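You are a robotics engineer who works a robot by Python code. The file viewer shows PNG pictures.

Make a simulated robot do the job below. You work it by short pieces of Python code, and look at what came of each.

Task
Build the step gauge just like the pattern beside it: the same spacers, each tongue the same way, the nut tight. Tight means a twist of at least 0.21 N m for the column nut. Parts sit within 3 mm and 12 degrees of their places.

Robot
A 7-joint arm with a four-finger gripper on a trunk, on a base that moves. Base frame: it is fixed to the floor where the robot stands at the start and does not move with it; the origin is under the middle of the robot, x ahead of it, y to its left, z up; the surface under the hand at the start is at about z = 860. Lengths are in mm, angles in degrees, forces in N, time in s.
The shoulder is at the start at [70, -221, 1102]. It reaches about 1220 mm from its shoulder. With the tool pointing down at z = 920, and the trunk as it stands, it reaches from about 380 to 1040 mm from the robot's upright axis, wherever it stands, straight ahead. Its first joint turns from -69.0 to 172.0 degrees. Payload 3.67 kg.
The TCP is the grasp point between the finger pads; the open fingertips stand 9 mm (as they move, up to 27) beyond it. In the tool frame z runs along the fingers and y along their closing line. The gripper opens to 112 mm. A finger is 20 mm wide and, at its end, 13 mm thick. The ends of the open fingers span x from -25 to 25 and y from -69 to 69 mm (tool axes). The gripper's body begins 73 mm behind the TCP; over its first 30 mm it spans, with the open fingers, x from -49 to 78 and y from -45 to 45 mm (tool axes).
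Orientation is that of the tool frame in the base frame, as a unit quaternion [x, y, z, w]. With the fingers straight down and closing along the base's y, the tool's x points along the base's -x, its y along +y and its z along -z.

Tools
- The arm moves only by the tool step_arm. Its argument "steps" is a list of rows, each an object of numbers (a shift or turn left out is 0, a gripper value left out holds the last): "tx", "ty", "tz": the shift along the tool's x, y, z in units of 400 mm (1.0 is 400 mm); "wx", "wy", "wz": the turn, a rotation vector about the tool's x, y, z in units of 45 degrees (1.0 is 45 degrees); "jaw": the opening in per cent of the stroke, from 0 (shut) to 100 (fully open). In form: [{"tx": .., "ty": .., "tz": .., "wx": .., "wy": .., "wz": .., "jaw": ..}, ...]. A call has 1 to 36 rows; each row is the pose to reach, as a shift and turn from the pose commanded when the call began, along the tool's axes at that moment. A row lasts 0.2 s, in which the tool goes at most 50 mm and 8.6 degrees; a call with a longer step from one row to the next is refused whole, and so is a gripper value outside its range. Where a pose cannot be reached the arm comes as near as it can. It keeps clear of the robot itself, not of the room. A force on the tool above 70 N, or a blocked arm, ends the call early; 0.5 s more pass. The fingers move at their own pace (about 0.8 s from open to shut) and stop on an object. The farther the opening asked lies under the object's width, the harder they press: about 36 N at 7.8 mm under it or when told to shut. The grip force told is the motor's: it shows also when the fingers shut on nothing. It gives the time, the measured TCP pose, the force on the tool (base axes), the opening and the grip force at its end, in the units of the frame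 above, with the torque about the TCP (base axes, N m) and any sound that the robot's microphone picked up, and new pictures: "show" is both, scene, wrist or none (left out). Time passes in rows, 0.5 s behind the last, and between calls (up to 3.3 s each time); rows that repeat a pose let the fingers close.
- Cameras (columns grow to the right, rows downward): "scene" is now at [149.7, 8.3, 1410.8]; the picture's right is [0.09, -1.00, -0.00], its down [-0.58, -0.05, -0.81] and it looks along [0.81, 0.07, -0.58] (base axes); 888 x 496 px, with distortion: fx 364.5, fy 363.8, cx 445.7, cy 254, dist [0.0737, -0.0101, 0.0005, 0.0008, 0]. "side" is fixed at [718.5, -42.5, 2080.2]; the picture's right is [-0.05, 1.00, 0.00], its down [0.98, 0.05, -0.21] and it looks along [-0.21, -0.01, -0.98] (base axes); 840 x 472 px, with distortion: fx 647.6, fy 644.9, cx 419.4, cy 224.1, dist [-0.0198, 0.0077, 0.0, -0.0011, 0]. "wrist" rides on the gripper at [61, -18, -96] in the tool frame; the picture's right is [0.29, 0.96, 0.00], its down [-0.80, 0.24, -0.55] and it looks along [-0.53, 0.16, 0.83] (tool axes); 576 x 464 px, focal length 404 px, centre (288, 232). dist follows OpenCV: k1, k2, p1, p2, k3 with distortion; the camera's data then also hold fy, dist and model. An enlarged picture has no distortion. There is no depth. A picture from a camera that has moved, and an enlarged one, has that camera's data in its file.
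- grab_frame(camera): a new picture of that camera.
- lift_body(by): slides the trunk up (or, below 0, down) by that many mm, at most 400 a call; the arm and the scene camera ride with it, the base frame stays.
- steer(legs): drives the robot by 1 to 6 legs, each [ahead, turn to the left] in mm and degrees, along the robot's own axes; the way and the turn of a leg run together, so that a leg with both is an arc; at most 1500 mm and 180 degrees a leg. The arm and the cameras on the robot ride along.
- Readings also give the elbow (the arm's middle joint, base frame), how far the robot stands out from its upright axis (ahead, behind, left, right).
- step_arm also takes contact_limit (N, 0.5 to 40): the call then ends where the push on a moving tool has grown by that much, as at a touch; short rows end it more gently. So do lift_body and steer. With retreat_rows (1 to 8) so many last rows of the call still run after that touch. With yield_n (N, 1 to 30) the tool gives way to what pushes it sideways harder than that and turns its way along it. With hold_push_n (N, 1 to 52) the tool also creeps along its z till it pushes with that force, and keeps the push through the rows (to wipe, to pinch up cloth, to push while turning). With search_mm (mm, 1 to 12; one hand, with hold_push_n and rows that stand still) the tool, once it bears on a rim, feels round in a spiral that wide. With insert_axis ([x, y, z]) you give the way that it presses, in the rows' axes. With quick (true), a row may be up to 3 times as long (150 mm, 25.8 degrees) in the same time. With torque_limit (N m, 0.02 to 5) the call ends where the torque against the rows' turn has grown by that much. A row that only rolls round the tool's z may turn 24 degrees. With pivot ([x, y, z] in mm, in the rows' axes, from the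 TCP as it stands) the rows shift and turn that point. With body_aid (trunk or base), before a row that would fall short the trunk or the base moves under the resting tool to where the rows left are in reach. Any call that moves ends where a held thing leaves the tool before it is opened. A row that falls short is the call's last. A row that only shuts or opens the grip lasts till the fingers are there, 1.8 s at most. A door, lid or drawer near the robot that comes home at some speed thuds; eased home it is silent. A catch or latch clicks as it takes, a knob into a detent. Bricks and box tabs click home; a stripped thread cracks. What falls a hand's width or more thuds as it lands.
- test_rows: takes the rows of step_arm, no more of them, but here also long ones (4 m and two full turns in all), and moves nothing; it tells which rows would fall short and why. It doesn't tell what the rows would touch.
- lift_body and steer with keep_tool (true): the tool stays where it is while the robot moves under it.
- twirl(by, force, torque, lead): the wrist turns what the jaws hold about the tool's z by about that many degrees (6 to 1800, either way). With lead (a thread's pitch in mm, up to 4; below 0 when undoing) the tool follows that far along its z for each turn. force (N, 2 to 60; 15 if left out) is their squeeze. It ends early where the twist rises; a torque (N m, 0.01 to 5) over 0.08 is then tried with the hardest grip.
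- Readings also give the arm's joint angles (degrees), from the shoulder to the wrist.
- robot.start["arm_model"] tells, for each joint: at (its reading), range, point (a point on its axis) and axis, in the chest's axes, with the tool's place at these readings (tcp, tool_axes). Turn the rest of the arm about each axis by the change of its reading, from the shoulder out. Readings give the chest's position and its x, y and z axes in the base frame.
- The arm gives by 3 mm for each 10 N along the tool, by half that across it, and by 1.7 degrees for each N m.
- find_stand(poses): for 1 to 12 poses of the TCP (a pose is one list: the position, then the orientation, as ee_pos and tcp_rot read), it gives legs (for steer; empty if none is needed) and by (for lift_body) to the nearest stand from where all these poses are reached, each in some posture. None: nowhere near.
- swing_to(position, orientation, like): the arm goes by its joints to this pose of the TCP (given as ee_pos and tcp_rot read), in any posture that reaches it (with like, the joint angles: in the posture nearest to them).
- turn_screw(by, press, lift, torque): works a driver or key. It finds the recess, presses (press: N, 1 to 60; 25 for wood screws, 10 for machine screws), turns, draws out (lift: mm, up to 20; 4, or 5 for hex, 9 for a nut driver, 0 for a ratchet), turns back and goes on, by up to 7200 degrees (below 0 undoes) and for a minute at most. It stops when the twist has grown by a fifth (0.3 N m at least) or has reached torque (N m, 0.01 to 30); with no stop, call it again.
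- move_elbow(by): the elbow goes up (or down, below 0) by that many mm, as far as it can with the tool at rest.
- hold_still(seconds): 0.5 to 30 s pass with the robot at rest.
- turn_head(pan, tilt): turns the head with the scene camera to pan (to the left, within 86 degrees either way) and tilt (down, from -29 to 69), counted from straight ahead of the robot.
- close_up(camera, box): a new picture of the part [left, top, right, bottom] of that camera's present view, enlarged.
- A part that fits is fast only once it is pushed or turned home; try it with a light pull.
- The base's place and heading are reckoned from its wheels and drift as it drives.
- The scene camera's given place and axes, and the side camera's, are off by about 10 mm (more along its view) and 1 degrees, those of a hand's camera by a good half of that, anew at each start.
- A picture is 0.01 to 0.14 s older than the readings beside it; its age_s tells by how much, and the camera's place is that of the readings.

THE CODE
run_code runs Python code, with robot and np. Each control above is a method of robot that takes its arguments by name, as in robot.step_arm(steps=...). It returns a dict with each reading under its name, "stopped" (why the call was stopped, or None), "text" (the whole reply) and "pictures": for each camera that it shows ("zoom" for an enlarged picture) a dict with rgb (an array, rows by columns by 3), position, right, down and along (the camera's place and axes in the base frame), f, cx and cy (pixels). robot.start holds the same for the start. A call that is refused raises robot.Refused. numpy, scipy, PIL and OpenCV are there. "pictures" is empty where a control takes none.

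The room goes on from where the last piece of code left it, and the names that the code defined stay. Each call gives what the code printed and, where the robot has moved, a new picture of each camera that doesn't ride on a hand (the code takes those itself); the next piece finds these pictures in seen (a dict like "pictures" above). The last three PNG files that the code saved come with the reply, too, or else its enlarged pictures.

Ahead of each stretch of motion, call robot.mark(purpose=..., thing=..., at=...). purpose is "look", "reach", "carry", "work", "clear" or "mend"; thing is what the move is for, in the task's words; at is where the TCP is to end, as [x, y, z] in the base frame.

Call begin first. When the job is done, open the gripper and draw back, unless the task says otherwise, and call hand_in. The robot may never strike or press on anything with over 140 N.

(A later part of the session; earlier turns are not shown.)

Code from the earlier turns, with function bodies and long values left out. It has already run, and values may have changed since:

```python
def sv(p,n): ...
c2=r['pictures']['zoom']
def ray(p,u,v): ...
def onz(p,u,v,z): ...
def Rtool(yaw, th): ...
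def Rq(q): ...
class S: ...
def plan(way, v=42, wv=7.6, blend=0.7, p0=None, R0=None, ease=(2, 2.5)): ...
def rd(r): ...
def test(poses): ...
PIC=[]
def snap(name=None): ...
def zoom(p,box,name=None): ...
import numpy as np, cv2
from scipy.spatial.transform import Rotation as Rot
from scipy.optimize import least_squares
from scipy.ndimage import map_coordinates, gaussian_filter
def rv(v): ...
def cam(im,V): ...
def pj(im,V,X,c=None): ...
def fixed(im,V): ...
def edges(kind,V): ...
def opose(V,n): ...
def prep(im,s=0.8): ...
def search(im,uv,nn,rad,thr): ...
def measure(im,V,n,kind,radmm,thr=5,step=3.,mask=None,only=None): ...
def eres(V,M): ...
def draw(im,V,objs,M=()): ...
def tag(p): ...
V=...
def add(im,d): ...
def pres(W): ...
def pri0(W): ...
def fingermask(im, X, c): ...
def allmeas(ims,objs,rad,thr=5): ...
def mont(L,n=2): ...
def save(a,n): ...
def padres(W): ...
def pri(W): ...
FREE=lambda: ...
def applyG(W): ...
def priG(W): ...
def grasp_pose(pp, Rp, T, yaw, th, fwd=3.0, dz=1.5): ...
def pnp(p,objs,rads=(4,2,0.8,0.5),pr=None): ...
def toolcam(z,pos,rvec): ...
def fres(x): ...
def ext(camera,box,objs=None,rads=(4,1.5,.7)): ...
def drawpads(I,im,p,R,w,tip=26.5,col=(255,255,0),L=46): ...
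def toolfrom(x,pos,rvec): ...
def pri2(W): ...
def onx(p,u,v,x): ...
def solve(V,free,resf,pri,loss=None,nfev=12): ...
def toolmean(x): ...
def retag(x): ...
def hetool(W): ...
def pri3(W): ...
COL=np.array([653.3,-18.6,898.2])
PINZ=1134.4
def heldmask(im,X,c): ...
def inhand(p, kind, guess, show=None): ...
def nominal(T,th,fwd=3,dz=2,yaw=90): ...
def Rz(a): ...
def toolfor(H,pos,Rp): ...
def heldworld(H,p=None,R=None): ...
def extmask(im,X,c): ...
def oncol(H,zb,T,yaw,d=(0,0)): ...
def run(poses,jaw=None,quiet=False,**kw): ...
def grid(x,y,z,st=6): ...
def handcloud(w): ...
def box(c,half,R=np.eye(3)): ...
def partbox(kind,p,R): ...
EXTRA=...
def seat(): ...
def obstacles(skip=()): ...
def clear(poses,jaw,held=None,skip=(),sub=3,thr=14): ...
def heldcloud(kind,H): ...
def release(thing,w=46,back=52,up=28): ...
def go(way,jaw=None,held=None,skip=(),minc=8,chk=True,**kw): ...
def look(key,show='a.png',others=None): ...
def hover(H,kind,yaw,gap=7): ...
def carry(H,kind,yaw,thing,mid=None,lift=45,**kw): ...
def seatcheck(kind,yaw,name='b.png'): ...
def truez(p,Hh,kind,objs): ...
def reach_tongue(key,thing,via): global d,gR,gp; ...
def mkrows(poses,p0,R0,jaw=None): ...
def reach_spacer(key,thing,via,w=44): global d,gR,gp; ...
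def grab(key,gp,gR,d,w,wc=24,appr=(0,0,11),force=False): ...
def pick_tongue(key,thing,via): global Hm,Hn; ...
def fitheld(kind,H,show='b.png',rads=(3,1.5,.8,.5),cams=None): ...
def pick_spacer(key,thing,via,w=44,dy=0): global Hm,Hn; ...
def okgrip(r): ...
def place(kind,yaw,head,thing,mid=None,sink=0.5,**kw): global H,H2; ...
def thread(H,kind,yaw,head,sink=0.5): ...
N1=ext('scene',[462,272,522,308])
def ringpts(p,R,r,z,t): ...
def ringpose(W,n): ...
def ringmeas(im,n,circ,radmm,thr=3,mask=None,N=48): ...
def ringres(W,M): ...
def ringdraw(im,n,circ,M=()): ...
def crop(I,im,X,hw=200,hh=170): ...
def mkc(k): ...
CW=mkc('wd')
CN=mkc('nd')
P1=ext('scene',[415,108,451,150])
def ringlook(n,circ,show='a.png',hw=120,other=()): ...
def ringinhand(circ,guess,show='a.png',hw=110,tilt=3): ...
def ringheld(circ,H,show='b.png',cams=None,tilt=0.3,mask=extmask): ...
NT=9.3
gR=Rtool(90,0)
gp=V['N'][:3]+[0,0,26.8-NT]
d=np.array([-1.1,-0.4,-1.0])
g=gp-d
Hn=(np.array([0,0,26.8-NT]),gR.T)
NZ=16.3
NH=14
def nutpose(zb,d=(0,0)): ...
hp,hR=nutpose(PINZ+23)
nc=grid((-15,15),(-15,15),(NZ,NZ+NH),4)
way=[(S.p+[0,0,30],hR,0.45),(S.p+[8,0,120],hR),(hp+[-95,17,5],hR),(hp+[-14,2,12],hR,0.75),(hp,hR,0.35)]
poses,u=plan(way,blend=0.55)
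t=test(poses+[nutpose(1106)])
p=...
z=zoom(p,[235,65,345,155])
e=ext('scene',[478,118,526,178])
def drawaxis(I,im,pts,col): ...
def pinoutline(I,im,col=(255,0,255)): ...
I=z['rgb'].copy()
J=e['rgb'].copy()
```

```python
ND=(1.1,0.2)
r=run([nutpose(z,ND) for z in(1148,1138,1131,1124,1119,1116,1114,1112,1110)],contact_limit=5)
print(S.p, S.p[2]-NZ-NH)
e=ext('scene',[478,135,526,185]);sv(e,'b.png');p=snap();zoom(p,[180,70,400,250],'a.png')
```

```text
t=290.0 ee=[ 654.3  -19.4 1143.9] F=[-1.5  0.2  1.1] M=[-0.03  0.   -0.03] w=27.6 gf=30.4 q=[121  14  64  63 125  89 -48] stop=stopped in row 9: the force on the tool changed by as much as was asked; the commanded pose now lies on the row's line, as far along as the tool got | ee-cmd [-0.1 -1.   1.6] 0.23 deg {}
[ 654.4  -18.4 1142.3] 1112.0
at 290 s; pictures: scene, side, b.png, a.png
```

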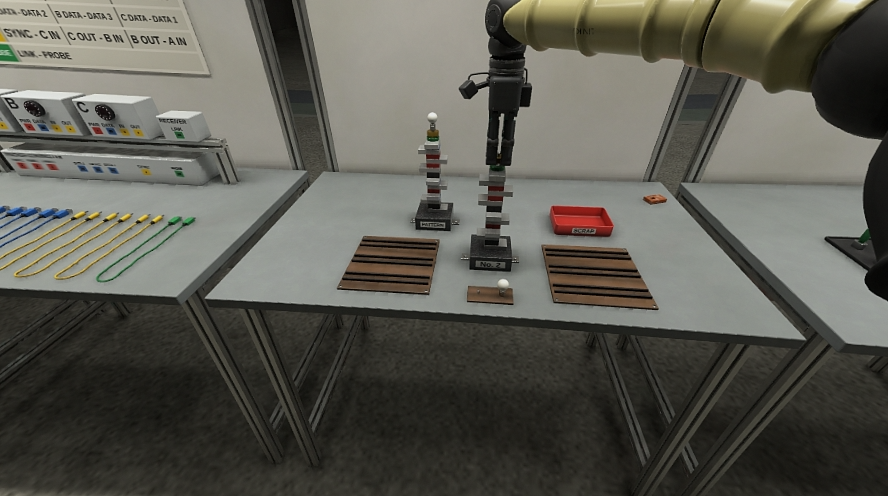

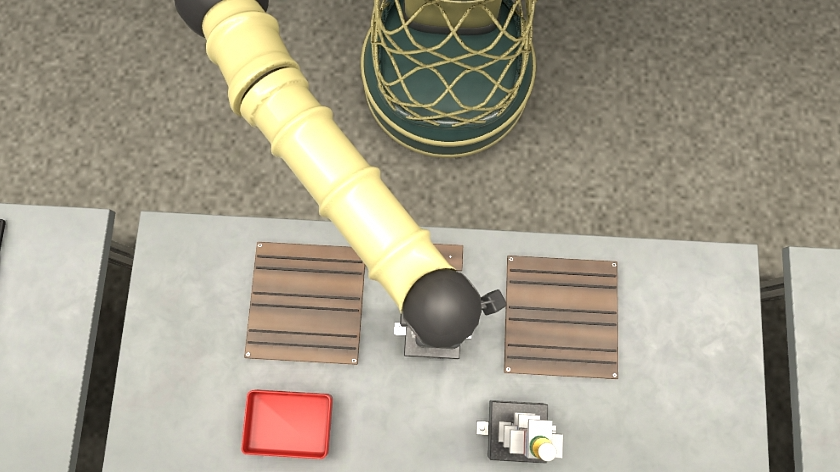

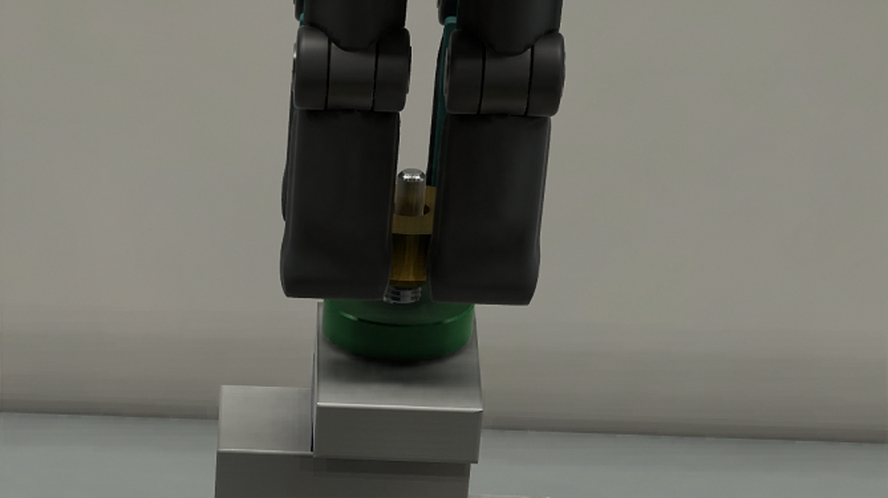

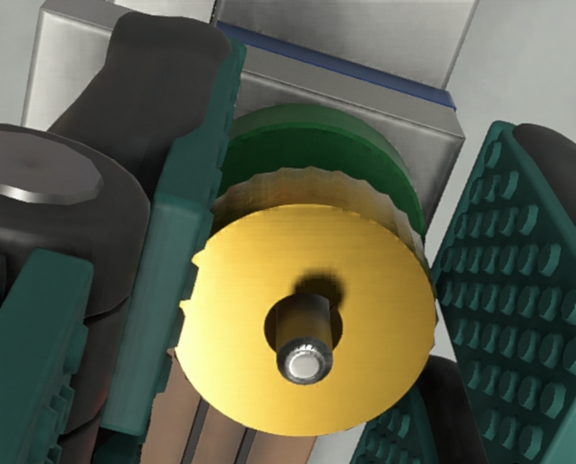

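```python
zs=np.arange(1101,1114,0.02);uv=pj(c2,V,np.c_[np.full(len(zs),COL[0]-4),np.full(len(zs),COL[1]),zs])
g=map_coordinates(c2['rgb'].astype(float).mean(2),[uv[:,1],uv[:,0]],order=1);g=(g-g.mean())*np.hanning(len(g))
ps=np.arange(0.7,2.5,0.01);a=[abs((g*np.exp(2j*np.pi*zs/q)).sum()) for q in ps];pitch=ps[int(np.argmax(a))];print('pitch',pitch)
def nuttop(name='a.png'):
    e=ext('scene',[478,140,522,180]);sv(e,name);return e
```

```text
pitch 1.2500000000000004
at 290 s; pictures: none, as the robot has not moved
```

```python
robot.mark(purpose='work',thing='column nut',at=[float(S.p[0]),float(S.p[1]),1136.5])
r=robot.twirl(by=1800,force=15,torque=0.32,lead=1.25);S.last=r;print(r['text'])
e=nuttop('b.png');p=snap('a.png')
```

```text
t: 355.6
ee_pos: [654.0, -20.0, 1138.5]
tcp_rot: [-0.416, 0.909, 0.007, 0.003]
ft_force: [0.5, 0.8, -0.5]
mean force: [-0.52, -0.43, -0.71]
moment: [0.01, 0.0, 0.02]
grip_width: 41.9
gripper_force: 0.1
joint angles: [128.4, 8.9, 46.5, 63.3, 140.7, 81.2, 165.8]
elbow: [249.9, -277.2, 1400.2]
trunk travel left (down, up): [-547.0, 293.0]
robot x, y, heading: [-240.4, -0.7, -0.3]
stands out: [955.0, 280.0, 300.0, 374.0]
chest position: [-242.1, -0.2, 1099.6]
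chest axes: [[1.0, -0.0041, -0.0002], [0.0041, 1.0, 0.0003], [0.0002, -0.0003, 1.0]]
head pan, tilt: [5.1, 35.7]
fingers rolled: 1300.0
strokes: 8
at 356 s; pictures: scene, side, b.png, a.png
```

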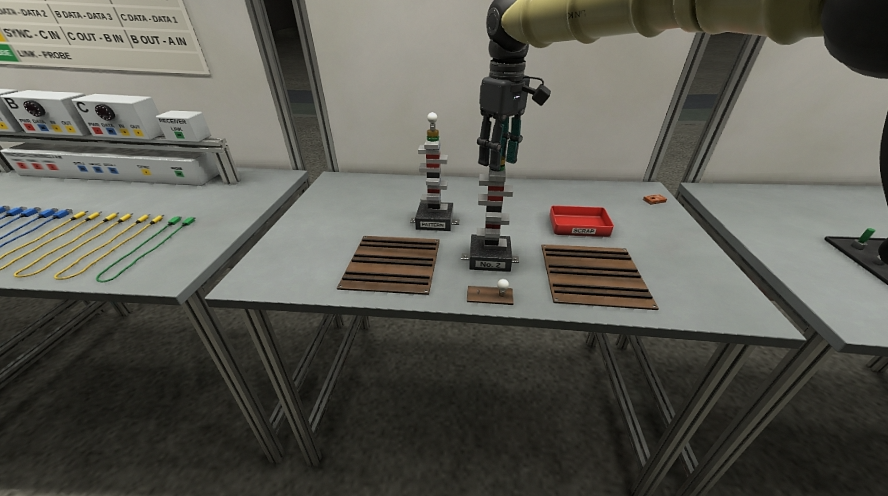

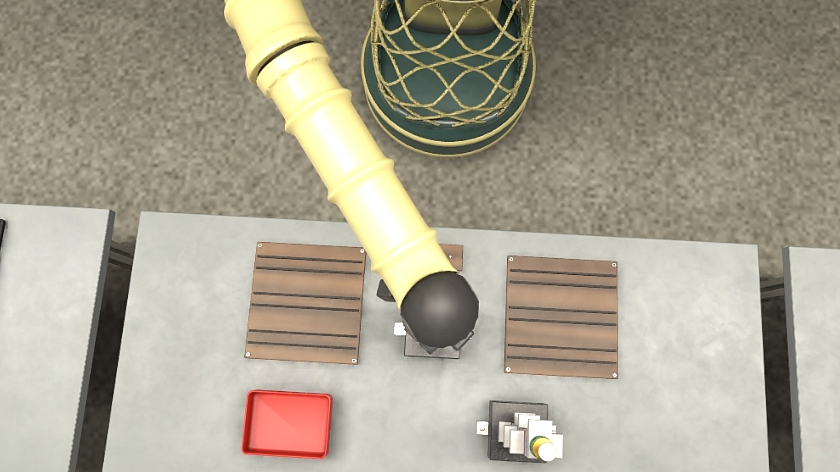

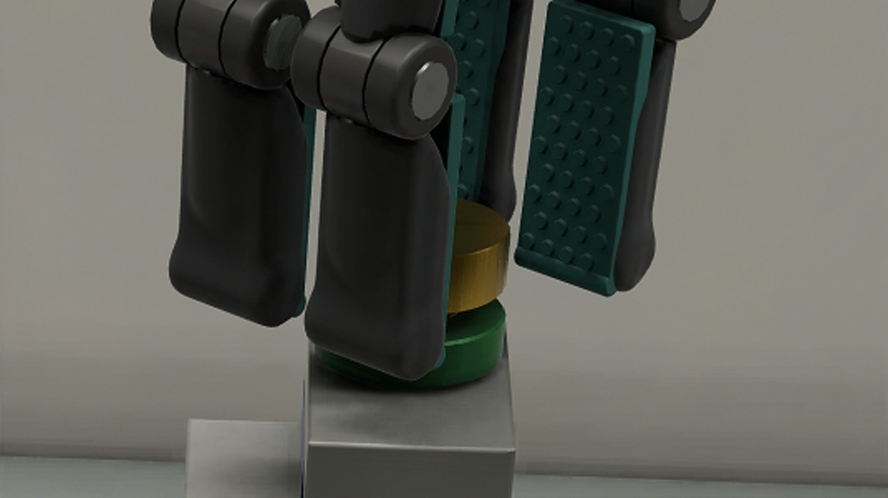

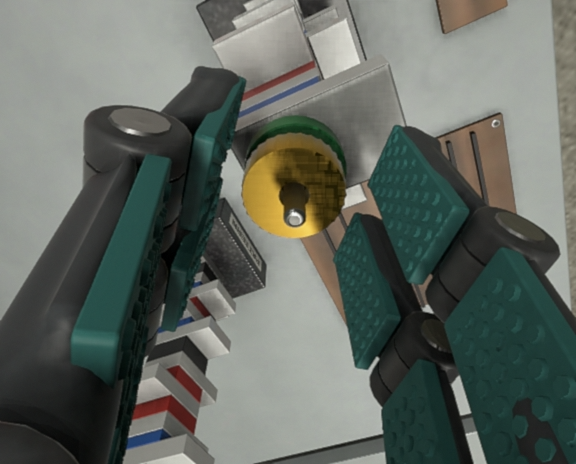

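```python
r=robot.twirl(by=1800,force=15,torque=0.32,lead=1.25);S.last=r;print(r['text'])
e=nuttop('b.png');p=snap('a.png')
```

```text
t: 377.1
ee_pos: [654.9, -19.8, 1134.4]
tcp_rot: [0.865, -0.501, -0.003, -0.002]
ft_force: [-0.3, 0.6, -0.1]
mean force: [-0.13, -0.38, -0.16]
moment: [-0.02, 0.01, 0.0]
grip_width: 40.4
gripper_force: 0.0
joint angles: [122.9, 12.6, 58.6, 62.9, 129.2, 86.8, 100.0]
elbow: [266.9, -305.3, 1360.6]
trunk travel left (down, up): [-547.0, 293.0]
robot x, y, heading: [-240.4, -0.7, -0.3]
stands out: [969.0, 280.0, 300.0, 404.0]
chest position: [-242.1, -0.1, 1099.6]
chest axes: [[1.0, -0.0041, -0.0002], [0.0041, 1.0, 0.0003], [0.0002, -0.0003, 1.0]]
head pan, tilt: [5.1, 35.7]
fingers rolled: 128.0
strokes: 3
stopped: the twist at the wrist rose to the torque asked for
at 377 s; pictures: scene, side, b.png, a.png
```

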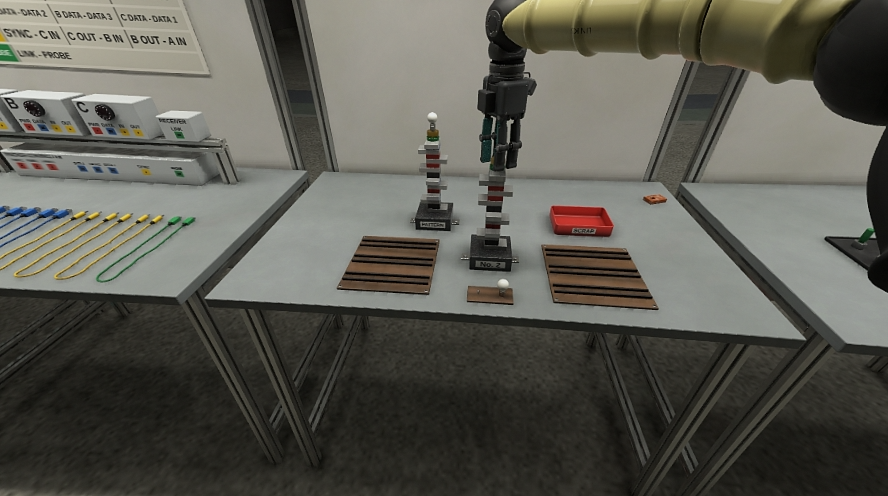

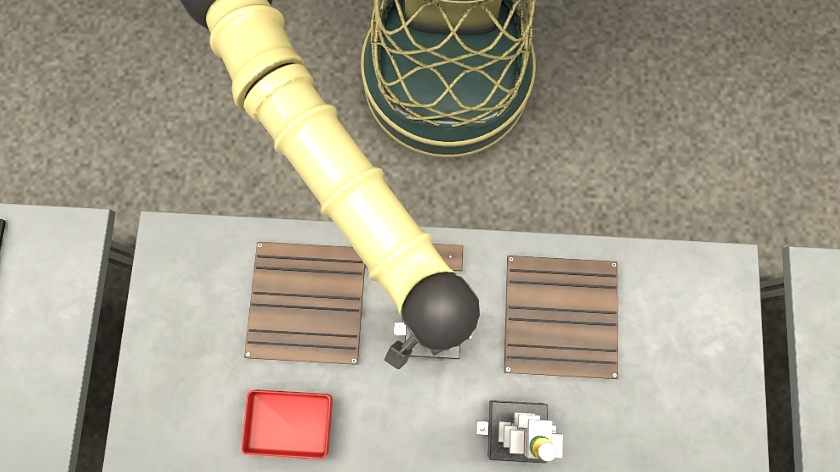

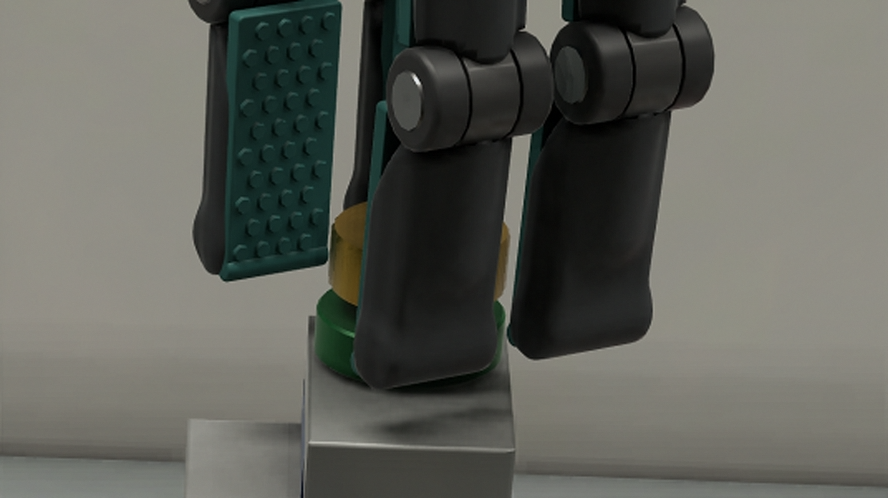

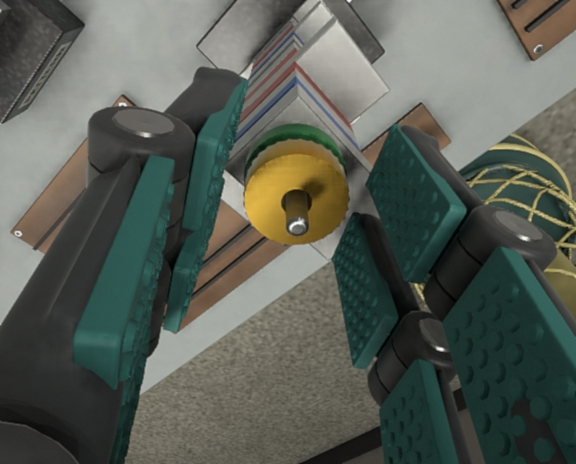

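```python
S.p=np.array(r['ee_pos'])-[0.3,-0.9,0.8];S.R=Rq(r['tcp_rot'])
p['cmd']=S.p.copy();p['cmdR']=S.R.copy();z=zoom(p,[220,105,375,260]);retag(p)
V['N2']=np.r_[COL[:2],1121.,0,0];V['W2']=np.r_[COL[:2],1106.2,0,0]
PC_=V['ppball'][:2];V['NP']=np.r_[PC_,1120.2,0,0];V['WP']=np.r_[PC_,1106.2,0,0]
L=[]
for im,a,b in((e,'N2','W2'),(P1,'NP','WP')):
    I=ringdraw(im,a,CN);im2=dict(im);im2['rgb']=I;I=ringdraw(im2,b,CW);L.append(crop(I,im,V[a][:3],220,200))
save(mont(L),'a.png')
# hand picture: nut ring and pin tip
k='pic%d'%p['id'];V[k]=np.zeros(6)
for rad in(3,1.5,.8,.5):
    Mp=ringmeas(z,'N2',CN[:1]+CN[2:],rad,3,mask=fingermask)
    solve(V,['N2'],lambda W:ringres(W,Mp),lambda W:W['N2'][3:]/.3,loss=1.0,nfev=5)
print(V['N2'])
I=ringdraw(z,'N2',CN,Mp);save(I,'b.png')
```

```text
[ 654.57  -18.46 1120.92    0.02   -0.18]
at 377 s; pictures: a.png, b.png
```

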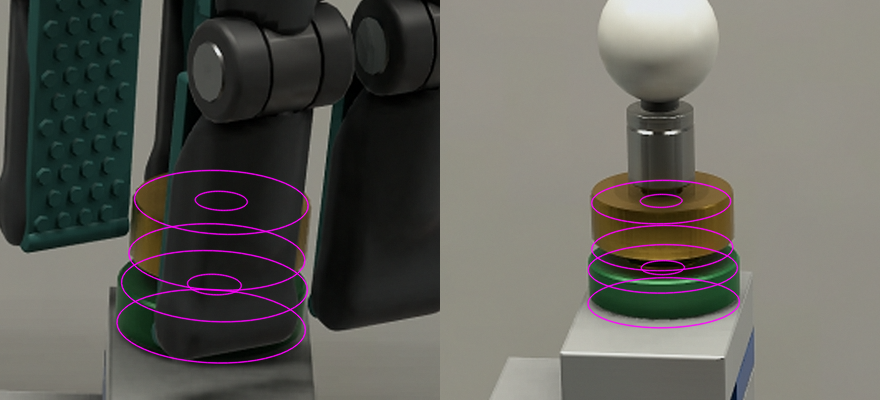

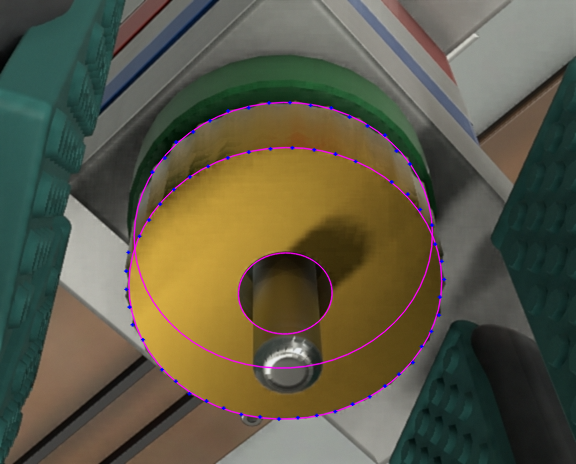

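```python
zf=fixed(z,V);o,dd=ray(zf,287.3,372);ax=V['N2'][:2]
t=((ax-o[:2])@dd[:2])/(dd[:2]@dd[:2]);X=o+dd*t;print('pin tip',X,'stands out',X[2]-V['N2'][2])
def fitpair(im,a,b,mask,xy):
    for rad in(2,1,.6,.4):
        Ma=ringmeas(im,a,CN[:1]+CN[2:],rad,2.5,mask=mask,N=96);Mb=ringmeas(im,b,[(CW[0][0],CW[0][1],'front'),CW[2]],rad,2.5,mask=mask,N=96)
        solve(V,[a,b],lambda W:ringres(W,Ma+Mb),lambda W:np.r_[W[a][3:]/.1,W[b][3:]/.1,(W[a][0]-xy[0])/.05,(W[b][0]-xy[0])/.05],loss=1.0,nfev=5)
    print(V[a],V[b],'nut top over washer top',V[a][2]-V[b][2])
    I=ringdraw(im,a,CN,Ma);im2=dict(im);im2['rgb']=I;return crop(ringdraw(im2,b,CW),im,V[a][:3],220,200)
V['NP'][2]+=1.5;V['WP'][2]+=1.5;V['N2']=np.r_[COL[:2],1121.,0,0]
L=[fitpair(P1,'NP','WP',None,PC_),fitpair(e,'N2','W2',extmask,COL)]
save(mont(L),'a.png')
```

```text
pin tip [ 654.59  -18.45 1133.95] stands out 13.034485655425215
[ 823.44  141.62 1122.52    0.05   -0.1 ] [ 823.45  141.45 1107.98   -0.04   -0.01] nut top over washer top 14.545385474229988
[ 653.3   -18.67 1121.53    0.      0.  ] [ 653.3   -18.56 1106.28   -0.      0.  ] nut top over washer top 15.252795683602699
at 377 s; pictures: a.png
```

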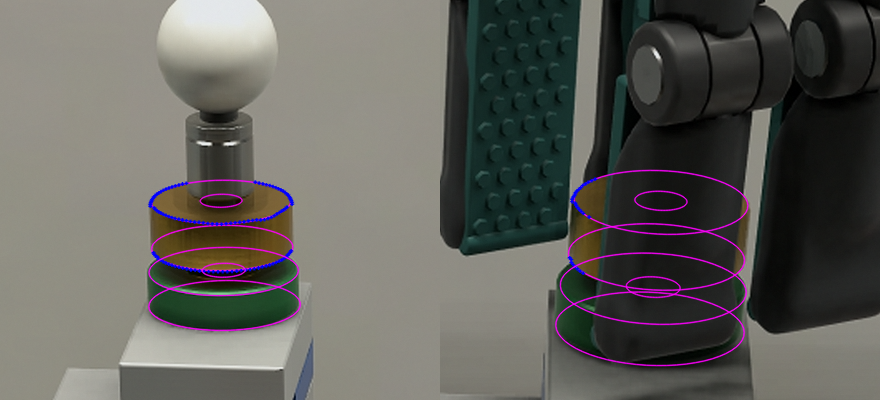

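```python
nt=p['tR'].T@(np.array([654.57,-18.46,1120.92])-p['tp']);print('nut in tool',nt)
sh=nt-np.array([-0.6,0,16.8]);print(sh)
tgt=S.p+S.R@sh
robot.mark(purpose='work',thing='column nut',at=[float(x) for x in tgt])
r=run([(S.p+0.6*(tgt-S.p),S.R.copy()),(tgt,S.R.copy()),(tgt,S.R.copy())],jaw=[40,40,15])
m0=np.array(r['moment'])
if 26.5<r['grip_width']<28.8:
    R0_=S.R.copy();poses=[(tgt,R0_@rv([0,0,0.35*(i+1)])) for i in range(36)]
    r=run(poses,torque_limit=0.26);print(r['text'])
    print('turned',np.degrees(Rot.from_matrix(R0_.T@Rq(r['tcp_rot'])).as_rotvec()))
e=nuttop('b.png')
```

```text
nut in tool [-0.69  0.08 13.07]
[-0.09  0.08 -3.73]
t=378.0 ee=[ 655.6  -21.  1140. ] F=[-2.4 -0.9  0.5] M=[-0.03  0.17  0.12] w=27.4 gf=36.3 q=[123  12  59  63 129  87 100] stop=None | ee-cmd [ 1.11 -2.12  2.67] 0.32 deg {}
t=379.2 ee=[ 655.6  -21.1 1140. ] F=[-1.8  0.   0.7] M=[ 0.08  0.07 -0.02] w=27.4 gf=35.9 q=[123  13  59  63 129  87 100] stop=stopped in row 4: the torque grew by the amount asked; the commanded pose is now the measured one | ee-cmd [0. 0. 0.] 0.00 deg {}
t: 379.2
ee_pos: [655.6, -21.1, 1140.0]
tcp_rot: [0.865, -0.502, -0.005, -0.001]
ft_force: [-1.8, 0.0, 0.7]
moment: [0.08, 0.07, -0.02]
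grip_width: 27.4
gripper_force: 35.9
joint angles: [123.0, 12.6, 58.7, 62.6, 129.3, 87.1, 99.8]
elbow: [266.9, -306.7, 1364.2]
joints allow a turn about the tool's z of: [90.0, -280.0]
trunk travel left (down, up): [-547.0, 293.0]
robot x, y, heading: [-240.4, -0.7, -0.3]
stands out: [969.0, 280.0, 300.0, 403.0]
chest position: [-242.2, -0.1, 1099.6]
chest axes: [[1.0, -0.0041, -0.0001], [0.0041, 1.0, 0.0002], [0.0001, -0.0002, 1.0]]
head pan, tilt: [5.1, 35.7]
stopped in row 4: the torque grew by the amount asked; the commanded pose is now the measured one
turned [-0.21 -0.14  0.1 ]
at 379 s; pictures: scene, side, b.png
```

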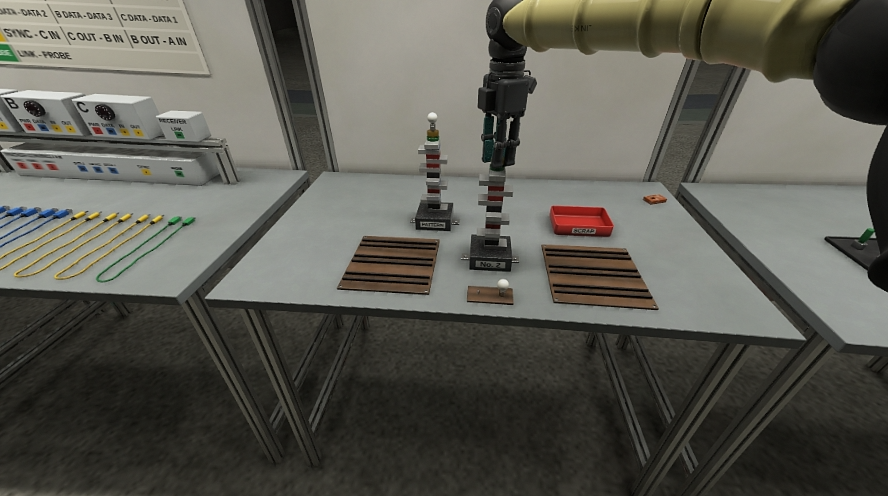

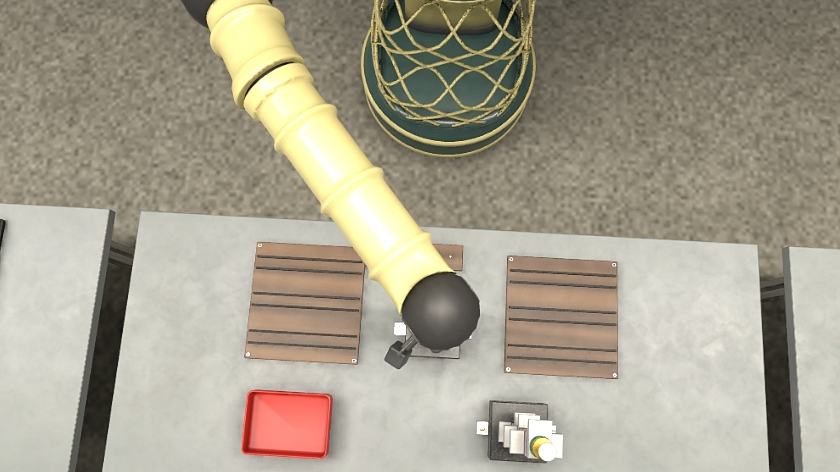

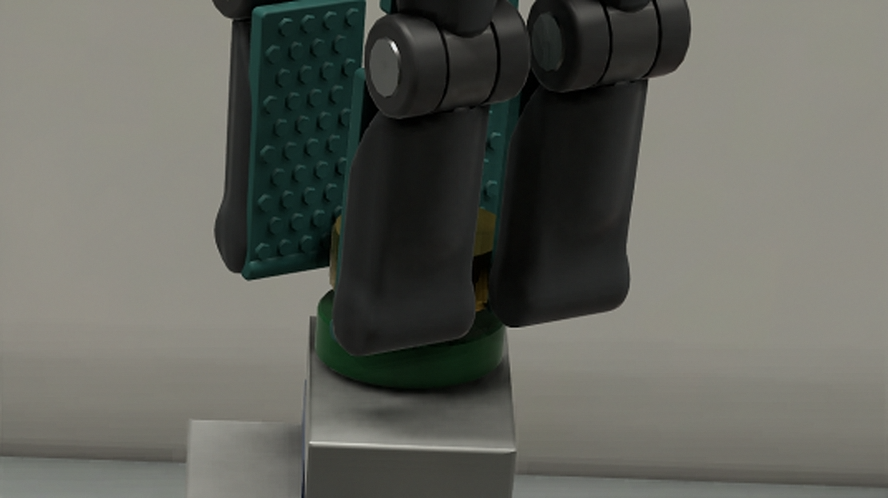

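```python
S.p=S.p-[0.8,-1.2,1.3]
Pf=fixed(P1,V);print('pattern ball',onx(Pf,434,118,PC_[0]),'sleeve foot',onx(Pf,437,271,PC_[0]-7),'nut top',V['NP'][2])
Nf=fixed(N1,V);print('ball',onx(Nf,594,182.5,513.2),'sleeve foot',onx(Nf,579,350,513.2-7),'widths',np.linalg.norm(onx(Nf,514,184,513.2)-onx(Nf,674.5,184,513.2)),np.linalg.norm(onx(Nf,536,318,513.2)-onx(Nf,622.5,322,513.2)))
EXTRA['nutS']=box([COL[0],COL[1],1113.5],[15,15,7.5])
BALL=np.array([513.2,-44.9,893.0]);BZ=18.
gR=Rtool(-80,0);gp=BALL+[0,0,BZ]
up=S.p+[0,0,42]
robot.mark(purpose='clear',thing='column nut',at=[float(x) for x in up])
poses,u=plan([(up,S.R)],v=24,ease=(1.5,1.0));r=run([(S.p.copy(),S.R.copy())]+poses,jaw=42)
robot.mark(purpose='reach',thing='ball',at=[float(x) for x in gp])
r=go([([560,-36,1178],Rtool(-68,0)),(gp+[8,0,150],gR),(gp+[0,0,40],gR)],jaw=42,ease=(1.5,2.5))
p=snap();retag(p);u=pj(p,V,BALL)[0];z=zoom(p,[u[0]-100,u[1]-90,u[0]+100,u[1]+70],'a.png');retag(p);print(u,pj(z,V,BALL))
```

```text
pattern ball [ 823.45  141.6  1153.48] sleeve foot [ 816.45  140.83 1124.54] nut top 1122.5247232539314
ball [513.2  -45.18 893.11] sleeve foot [506.2  -45.1  864.12] widths 24.893716337512153 13.73176802079213
t=380.7 ee=[ 656.4  -20.4 1180.5] F=[-0.6  0.4 -0.5] M=[ 0.02  0.01 -0.02] w=41.8 gf=0.0 q=[124  12  60  59 130  91  98] stop=None | ee-cmd [ 1.6 -0.5 -0.2] 0.00 deg {}
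rows 10 {}
t=383.2 ee=[511.9 -46.4 952.3] F=[0.9 0.1 0.4] M=[-0.02  0.01  0.02] w=41.8 gf=0.1 q=[126  22  49  98 123  64 136] stop=None | ee-cmd [-1.3 -1.5  1.3] 0.13 deg {}
[293.54 140.8 ] [[288.16 260.86]]
at 383 s; pictures: scene, side, a.png
```

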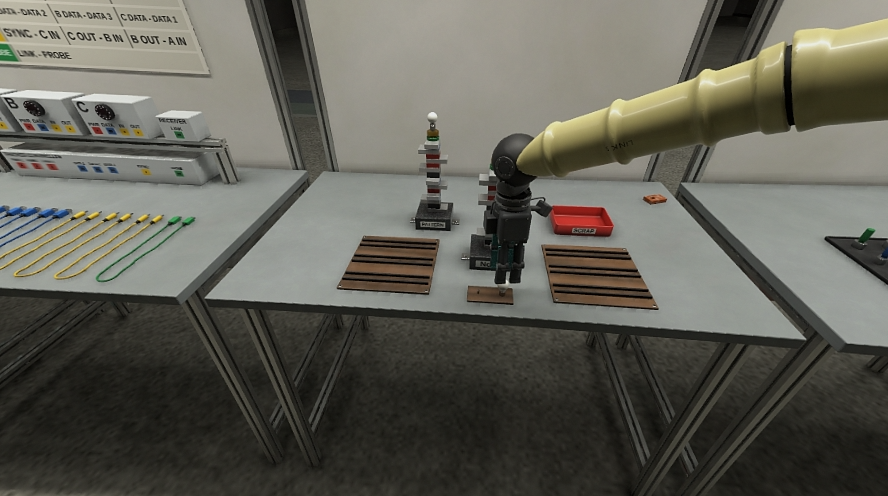

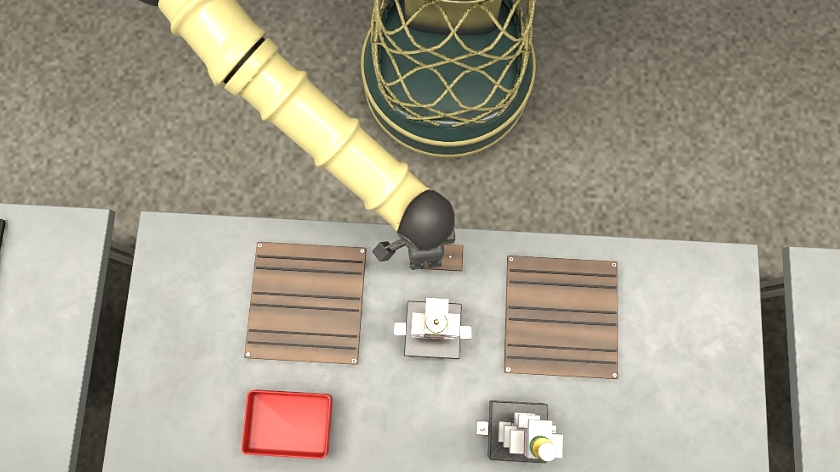

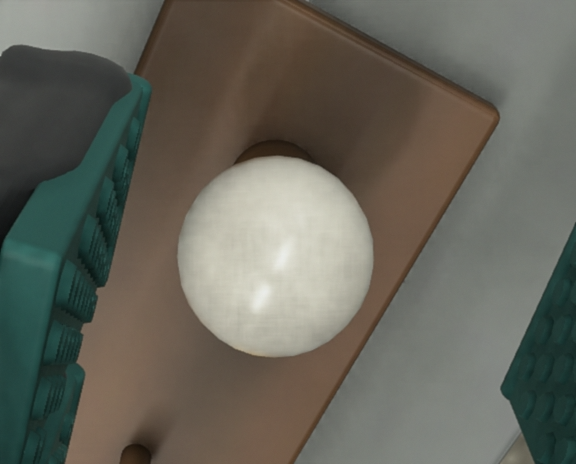

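```python
def fitball(z,u0,r0,mask=None):
    c=np.array([*u0,r0],float)
    for rad in(14,6,3):
        t=np.linspace(0,2*np.pi,72,endpoint=False);nn=np.c_[np.cos(t),np.sin(t)]
        if mask is not None: nn=nn[mask(nn)]
        m,ok=search(z,c[:2]+c[2]*nn,nn,rad,4)
        c=least_squares(lambda x:np.linalg.norm(m[ok]-x[:2],axis=1)-x[2],c,loss='cauchy').x
    o,dd=ray(fixed(z,V),c[0],c[1]);cs=dd@fixed(z,V)['along']
    return c,o,dd,12.5*z['f']/c[2]/cs**1.5
c,o,dd,dist=fitball(z,(275.5,256),97.5);X=o+dd*dist;Xz=o+dd*(893-o[2])/dd[2];print(c,X,Xz,p['tp']-S.p)
d=(BALL+[0,-0.15,0]-Xz)+(p['tp']-S.p);print('true-cmd',d)
d[2]=0.5
g=gp-d*[0.8,0.8,1]
poses,u=plan([(g+[0,0,12],gR),(g,gR)],v=16,ease=(1.5,2))
r=run(poses+[poses[-1]],jaw=[38]*len(poses)+[12])
p=snap();retag(p);u=pj(p,V,BALL)[0];z=zoom(p,[u[0]-100,u[1]-95,u[0]+100,u[1]+65],'a.png');retag(p)
e=ext('scene',[482,268,526,306]);sv(e,'b.png')
```

```text
[275.19 256.21  98.86] [515.11 -44.96 893.77] [514.98 -44.7  893.  ] [-0.21 -0.28  0.69]
true-cmd [-1.98 -0.63  0.69]
t=385.0 ee=[513.5 -46.  910.1] F=[-0.8 -0.5  0.1] M=[-0.03  0.    0.  ] w=22.9 gf=32.4 q=[124  21  47  98 121  61 136] stop=None | ee-cmd [-1.29 -1.6  -0.4 ] 0.13 deg {}
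at 385 s; pictures: scene, side, a.png, b.png
```

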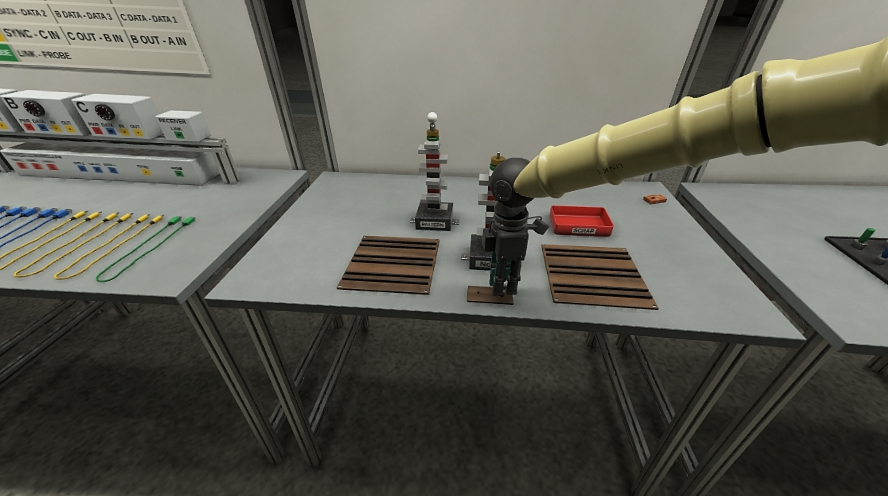

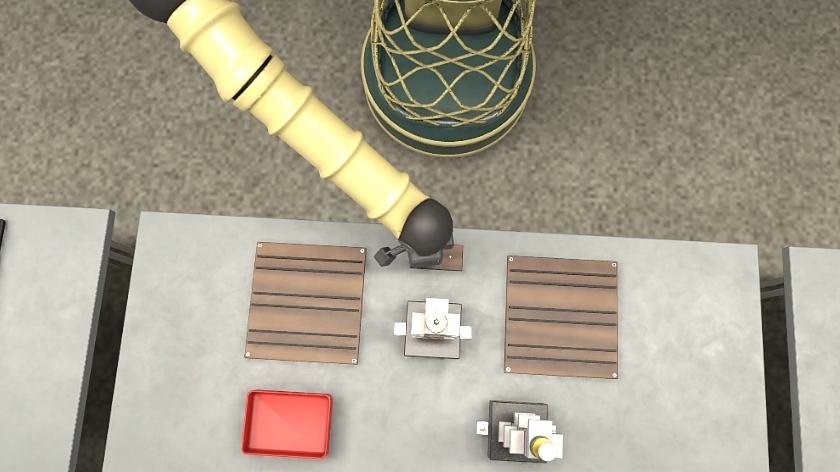

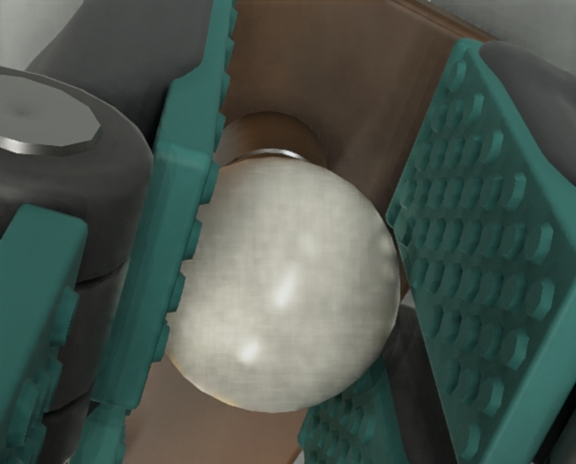

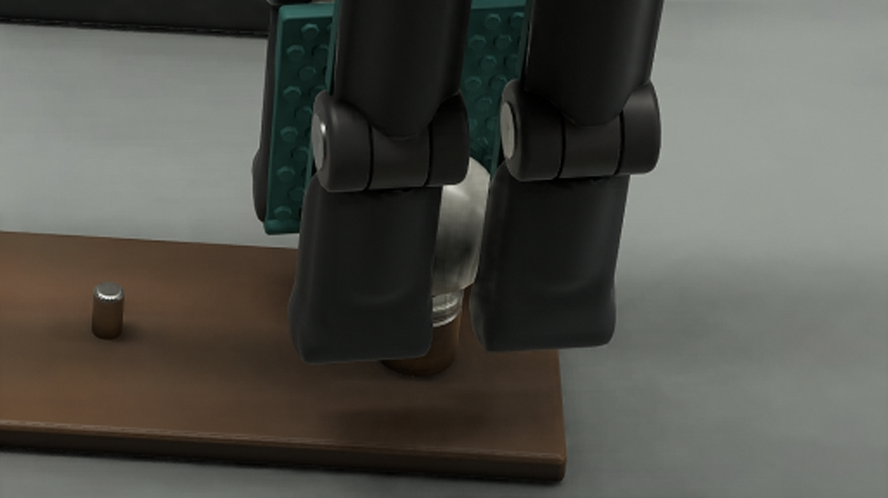

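```python
EXTRA.pop('ball');zb0=z
c,o,dd,dist=fitball(z,(273,285),127,mask=lambda n:n[:,0]>-0.5);bt=p['tR'].T@(o+dd*dist-p['tp']);print('ball in tool',bt,c)
BZ=17.5
def ballpose(zb,d=(0,0)): return np.array([COL[0]+d[0],COL[1]+d[1],zb+29+BZ]),Rtool(-80,0)
hp,hR=ballpose(PINZ+9,(0.8,0.3))
robot.mark(purpose='carry',thing='ball',at=[float(x) for x in ballpose(1123)[0]])
bc=np.vstack([grid((-7,7),(-7,7),(BZ,BZ+29),3),grid((-12,12),(-12,12),(BZ-10,BZ+10),4)])
way=[(S.p+[0,0,30],hR,0.45),(S.p+[8,0,120],hR),(hp+[-92,-17,12],hR),(hp+[-14,-2,14],hR,0.75),(hp,hR,0.35)]
poses,u=plan(way,blend=0.55);print(len(poses),clear(poses,23,bc,thr=22))
t=test(poses+[ballpose(1120)]);print(t)
if t.startswith('every'):
    r=run(poses)
    p=snap();retag(p);z=zoom(p,[215,75,375,235]);retag(p)
    e=ext('scene',[478,122,526,178])
    def sleeveoutline(I,im,pc,col=(0,255,255)):
        t=np.linspace(0,2*np.pi,40)
        for zz in(-29,-13.5): drawaxis(I,im,ringpts(pc+[0,0,zz],np.eye(3),6.9,0,t),col)
    I=z['rgb'].copy();drawaxis(I,z,ringpts(np.r_[COL[:2],1121],np.eye(3),14.6,0,np.linspace(0,6.3,50)),(255,0,255));drawaxis(I,z,ringpts(np.r_[COL[:2],1121],np.eye(3),4.35,0,np.linspace(0,6.3,50)),(255,0,255));sleeveoutline(I,z,p['tp']+p['tR']@bt)
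    J=e['rgb'].copy();pinoutline(J,e);sleeveoutline(J,e,S.p+[0,0,-BZ]);save(I,'a.png');save(J,'b.png');sv(z,'c.png');print(p['tp']-S.p)
```

```text
ball in tool [-0.7  -0.24 15.09] [272.32 284.22 127.56]
14 {'table': {1: 1.0, 2: 10.6}, 'pin': {12: 17.5, 13: 11.5, 14: 8.9}}
every row is in reach
t=388.2 ee=[ 652.5  -18.2 1189.1] F=[ 0.5  0.3 -0.7] M=[ 0.02 -0.05  0.01] w=22.9 gf=32.1 q=[126  10  56  59 133  90 117] stop=None | ee-cmd [-1.6  0.1 -0.8] 0.13 deg {}
[-0.36  0.53 -0.29]
at 388 s; pictures: scene, side, a.png, b.png, c.png
```

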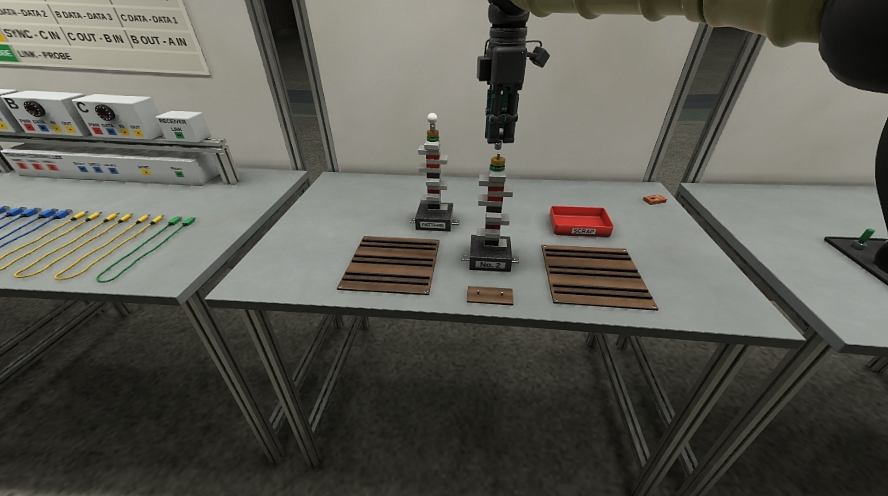

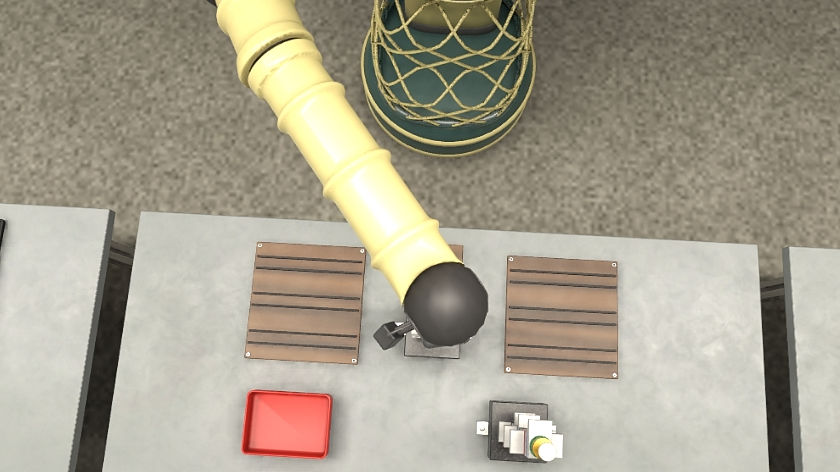

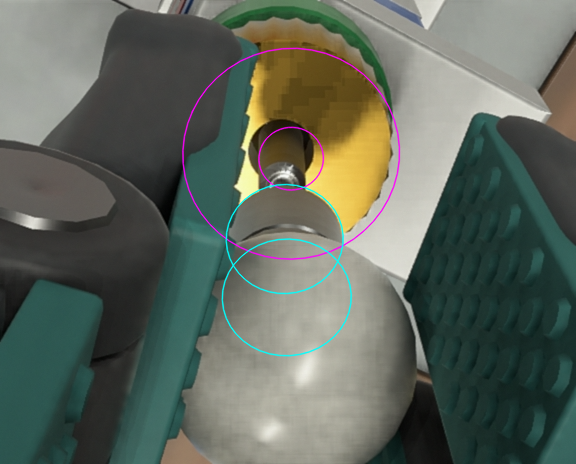

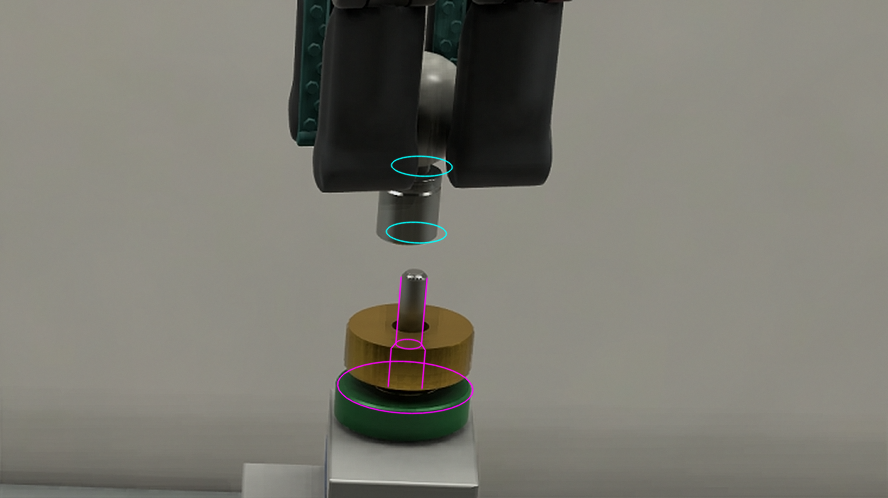

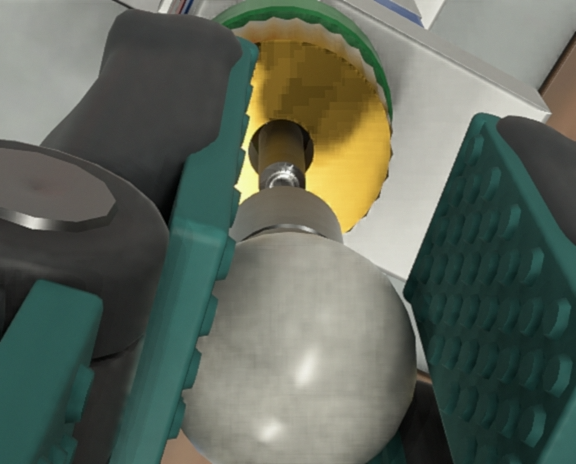

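```python
zf=fixed(z,V);ef=fixed(e,V)
def circ_from(im,u0,r0,mask,rads=(6,3,2)):
    c=np.array([*u0,r0],float);t=np.linspace(0,2*np.pi,72,endpoint=False);nn=np.c_[np.cos(t),np.sin(t)];nn=nn[mask(nn)]
    for rad in rads:
        m,ok=search(im,c[:2]+c[2]*nn,nn,rad,3);c=least_squares(lambda x:np.r_[np.linalg.norm(m[ok]-x[:2],axis=1)-x[2],(x[2]-r0)*.5],c,loss='cauchy').x
    return c
cn=circ_from(z,(281.5,151),32,lambda n:n[:,1]<0.5);print(cn)
Xn=onz(zf,cn[0],cn[1],1121.2);print('nut centre as the hand sees it',Xn)
# sleeve foot: circle of r 6.9 fitted to the visible arc
V['sl']=np.r_[p['tp']+p['tR']@[0,0,46.3],0,0];CS=[(lambda W:6.9,lambda W:0.,'front')];g=V['sl'].copy()
def slm(im,X,c):
    u=pj(im,V,X,c);return (u[:,0]>240)&(u[:,1]<228)
for rad in(1.5,.8,.5):
    Ms_=ringmeas(z,'sl',CS,rad,2.5,mask=slm,N=160);solve(V,['sl'],lambda W:ringres(W,Ms_),lambda W:(W['sl']-g)/[3,3,.05,.1,.1],loss=1.,nfev=5)
print('sleeve foot as the hand sees it',V['sl'],'offset from pin',V['sl'][:2]-Xn[:2])
print('head camera: sleeve',onx(ef,407,236,653.3),'pin',onx(ef,413.8,280,653.3),onx(ef,411,326,653.3))
V['N2']=np.r_[COL[:2],1121.,0,0];V['W2']=np.r_[COL[:2],1106.2,0,0]
save(mont([fitpair(e,'N2','W2',None,COL),crop(ringdraw(z,'sl',CS,Ms_),z,V['sl'][:3],220,200)]),'a.png')
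```

```text
[280.67 151.27  32.44]
nut centre as the hand sees it [ 655.01  -18.96 1121.2 ]
sleeve foot as the hand sees it [ 653.12  -17.23 1143.31    0.     -0.  ] offset from pin [-1.88  1.73]
head camera: sleeve [ 653.3   -16.29 1142.69] pin [ 653.3   -18.68 1132.28] [ 653.3   -18.92 1121.14]
[ 653.3   -18.72 1121.38    0.03   -0.07] [ 653.3   -18.57 1105.65    0.01   -0.02] nut top over washer top 15.733000050070359
at 388 s; pictures: a.png
```

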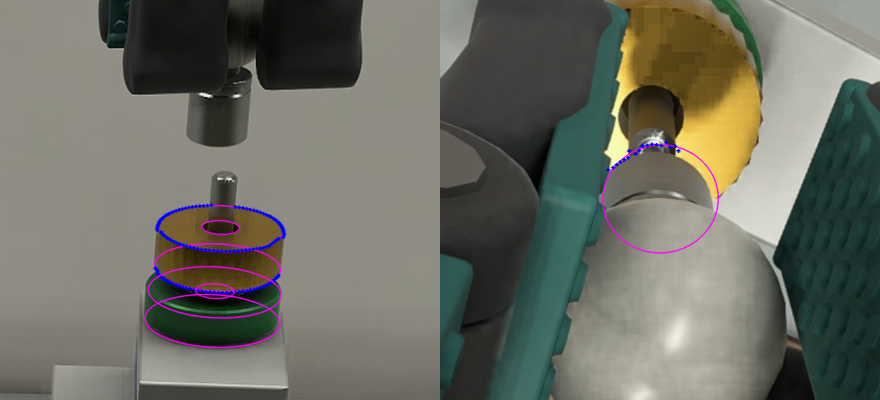

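```python
ea=ext('scene',[486,150,510,176]);eb=ext('scene',[422,124,444,148])
def band(im,X):
    I=crop(im['rgb'],im,X,200,180);return np.clip((I/255.)**0.6*255,0,255).astype(np.uint8)
save(mont([band(ea,np.r_[COL[:2],1110]),band(eb,np.r_[PC_,1112])]),'a.png')
for im,xy in((ea,COL[:2]),(eb,PC_)):
    o=cam(im,V)[0];v=(o[:2]-xy);v/=np.linalg.norm(v);zs=np.arange(1092,1128,0.05)
    X=np.c_[np.tile(xy+v*15.5,(len(zs),1)),zs];uv=pj(im,V,X)
    g=np.mean([np.stack([map_coordinates(np.sqrt(im['rgb'][...,k].astype(float)),[uv[:,1],uv[:,0]+s],order=1) for k in range(3)],1) for s in range(-6,7)],0)
    gr=np.linalg.norm(g[6:]-g[:-6],axis=1);from scipy.signal import find_peaks
    pk,_=find_peaks(gr,height=0.5,distance=8);print([(round(float(zs[i+3]),1),round(float(gr[i]),1)) for i in pk])
```

```text
[(1096.8, 0.6), (1098.2, 4.5), (1099.2, 3.0), (1106.2, 3.3), (1107.2, 2.7), (1107.8, 2.4), (1108.8, 0.6), (1109.9, 1.3), (1110.3, 6.9), (1110.7, 7.5), (1111.5, 10.9), (1113.9, 0.6), (1121.6, 3.1), (1125.6, 3.6), (1127.3, 1.1)]
[(1092.2, 4.3), (1093.1, 1.9), (1100.4, 5.6), (1101.0, 1.1), (1101.9, 0.7), (1107.8, 6.5), (1108.6, 5.3), (1109.8, 0.5), (1110.6, 1.6), (1111.2, 4.6), (1112.1, 1.2), (1112.8, 8.9), (1113.3, 1.7), (1115.6, 0.6), (1122.7, 1.4), (1125.1, 1.6), (1125.9, 1.3), (1126.7, 1.0), (1127.3, 2.9)]
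at 388 s; pictures: a.png
```

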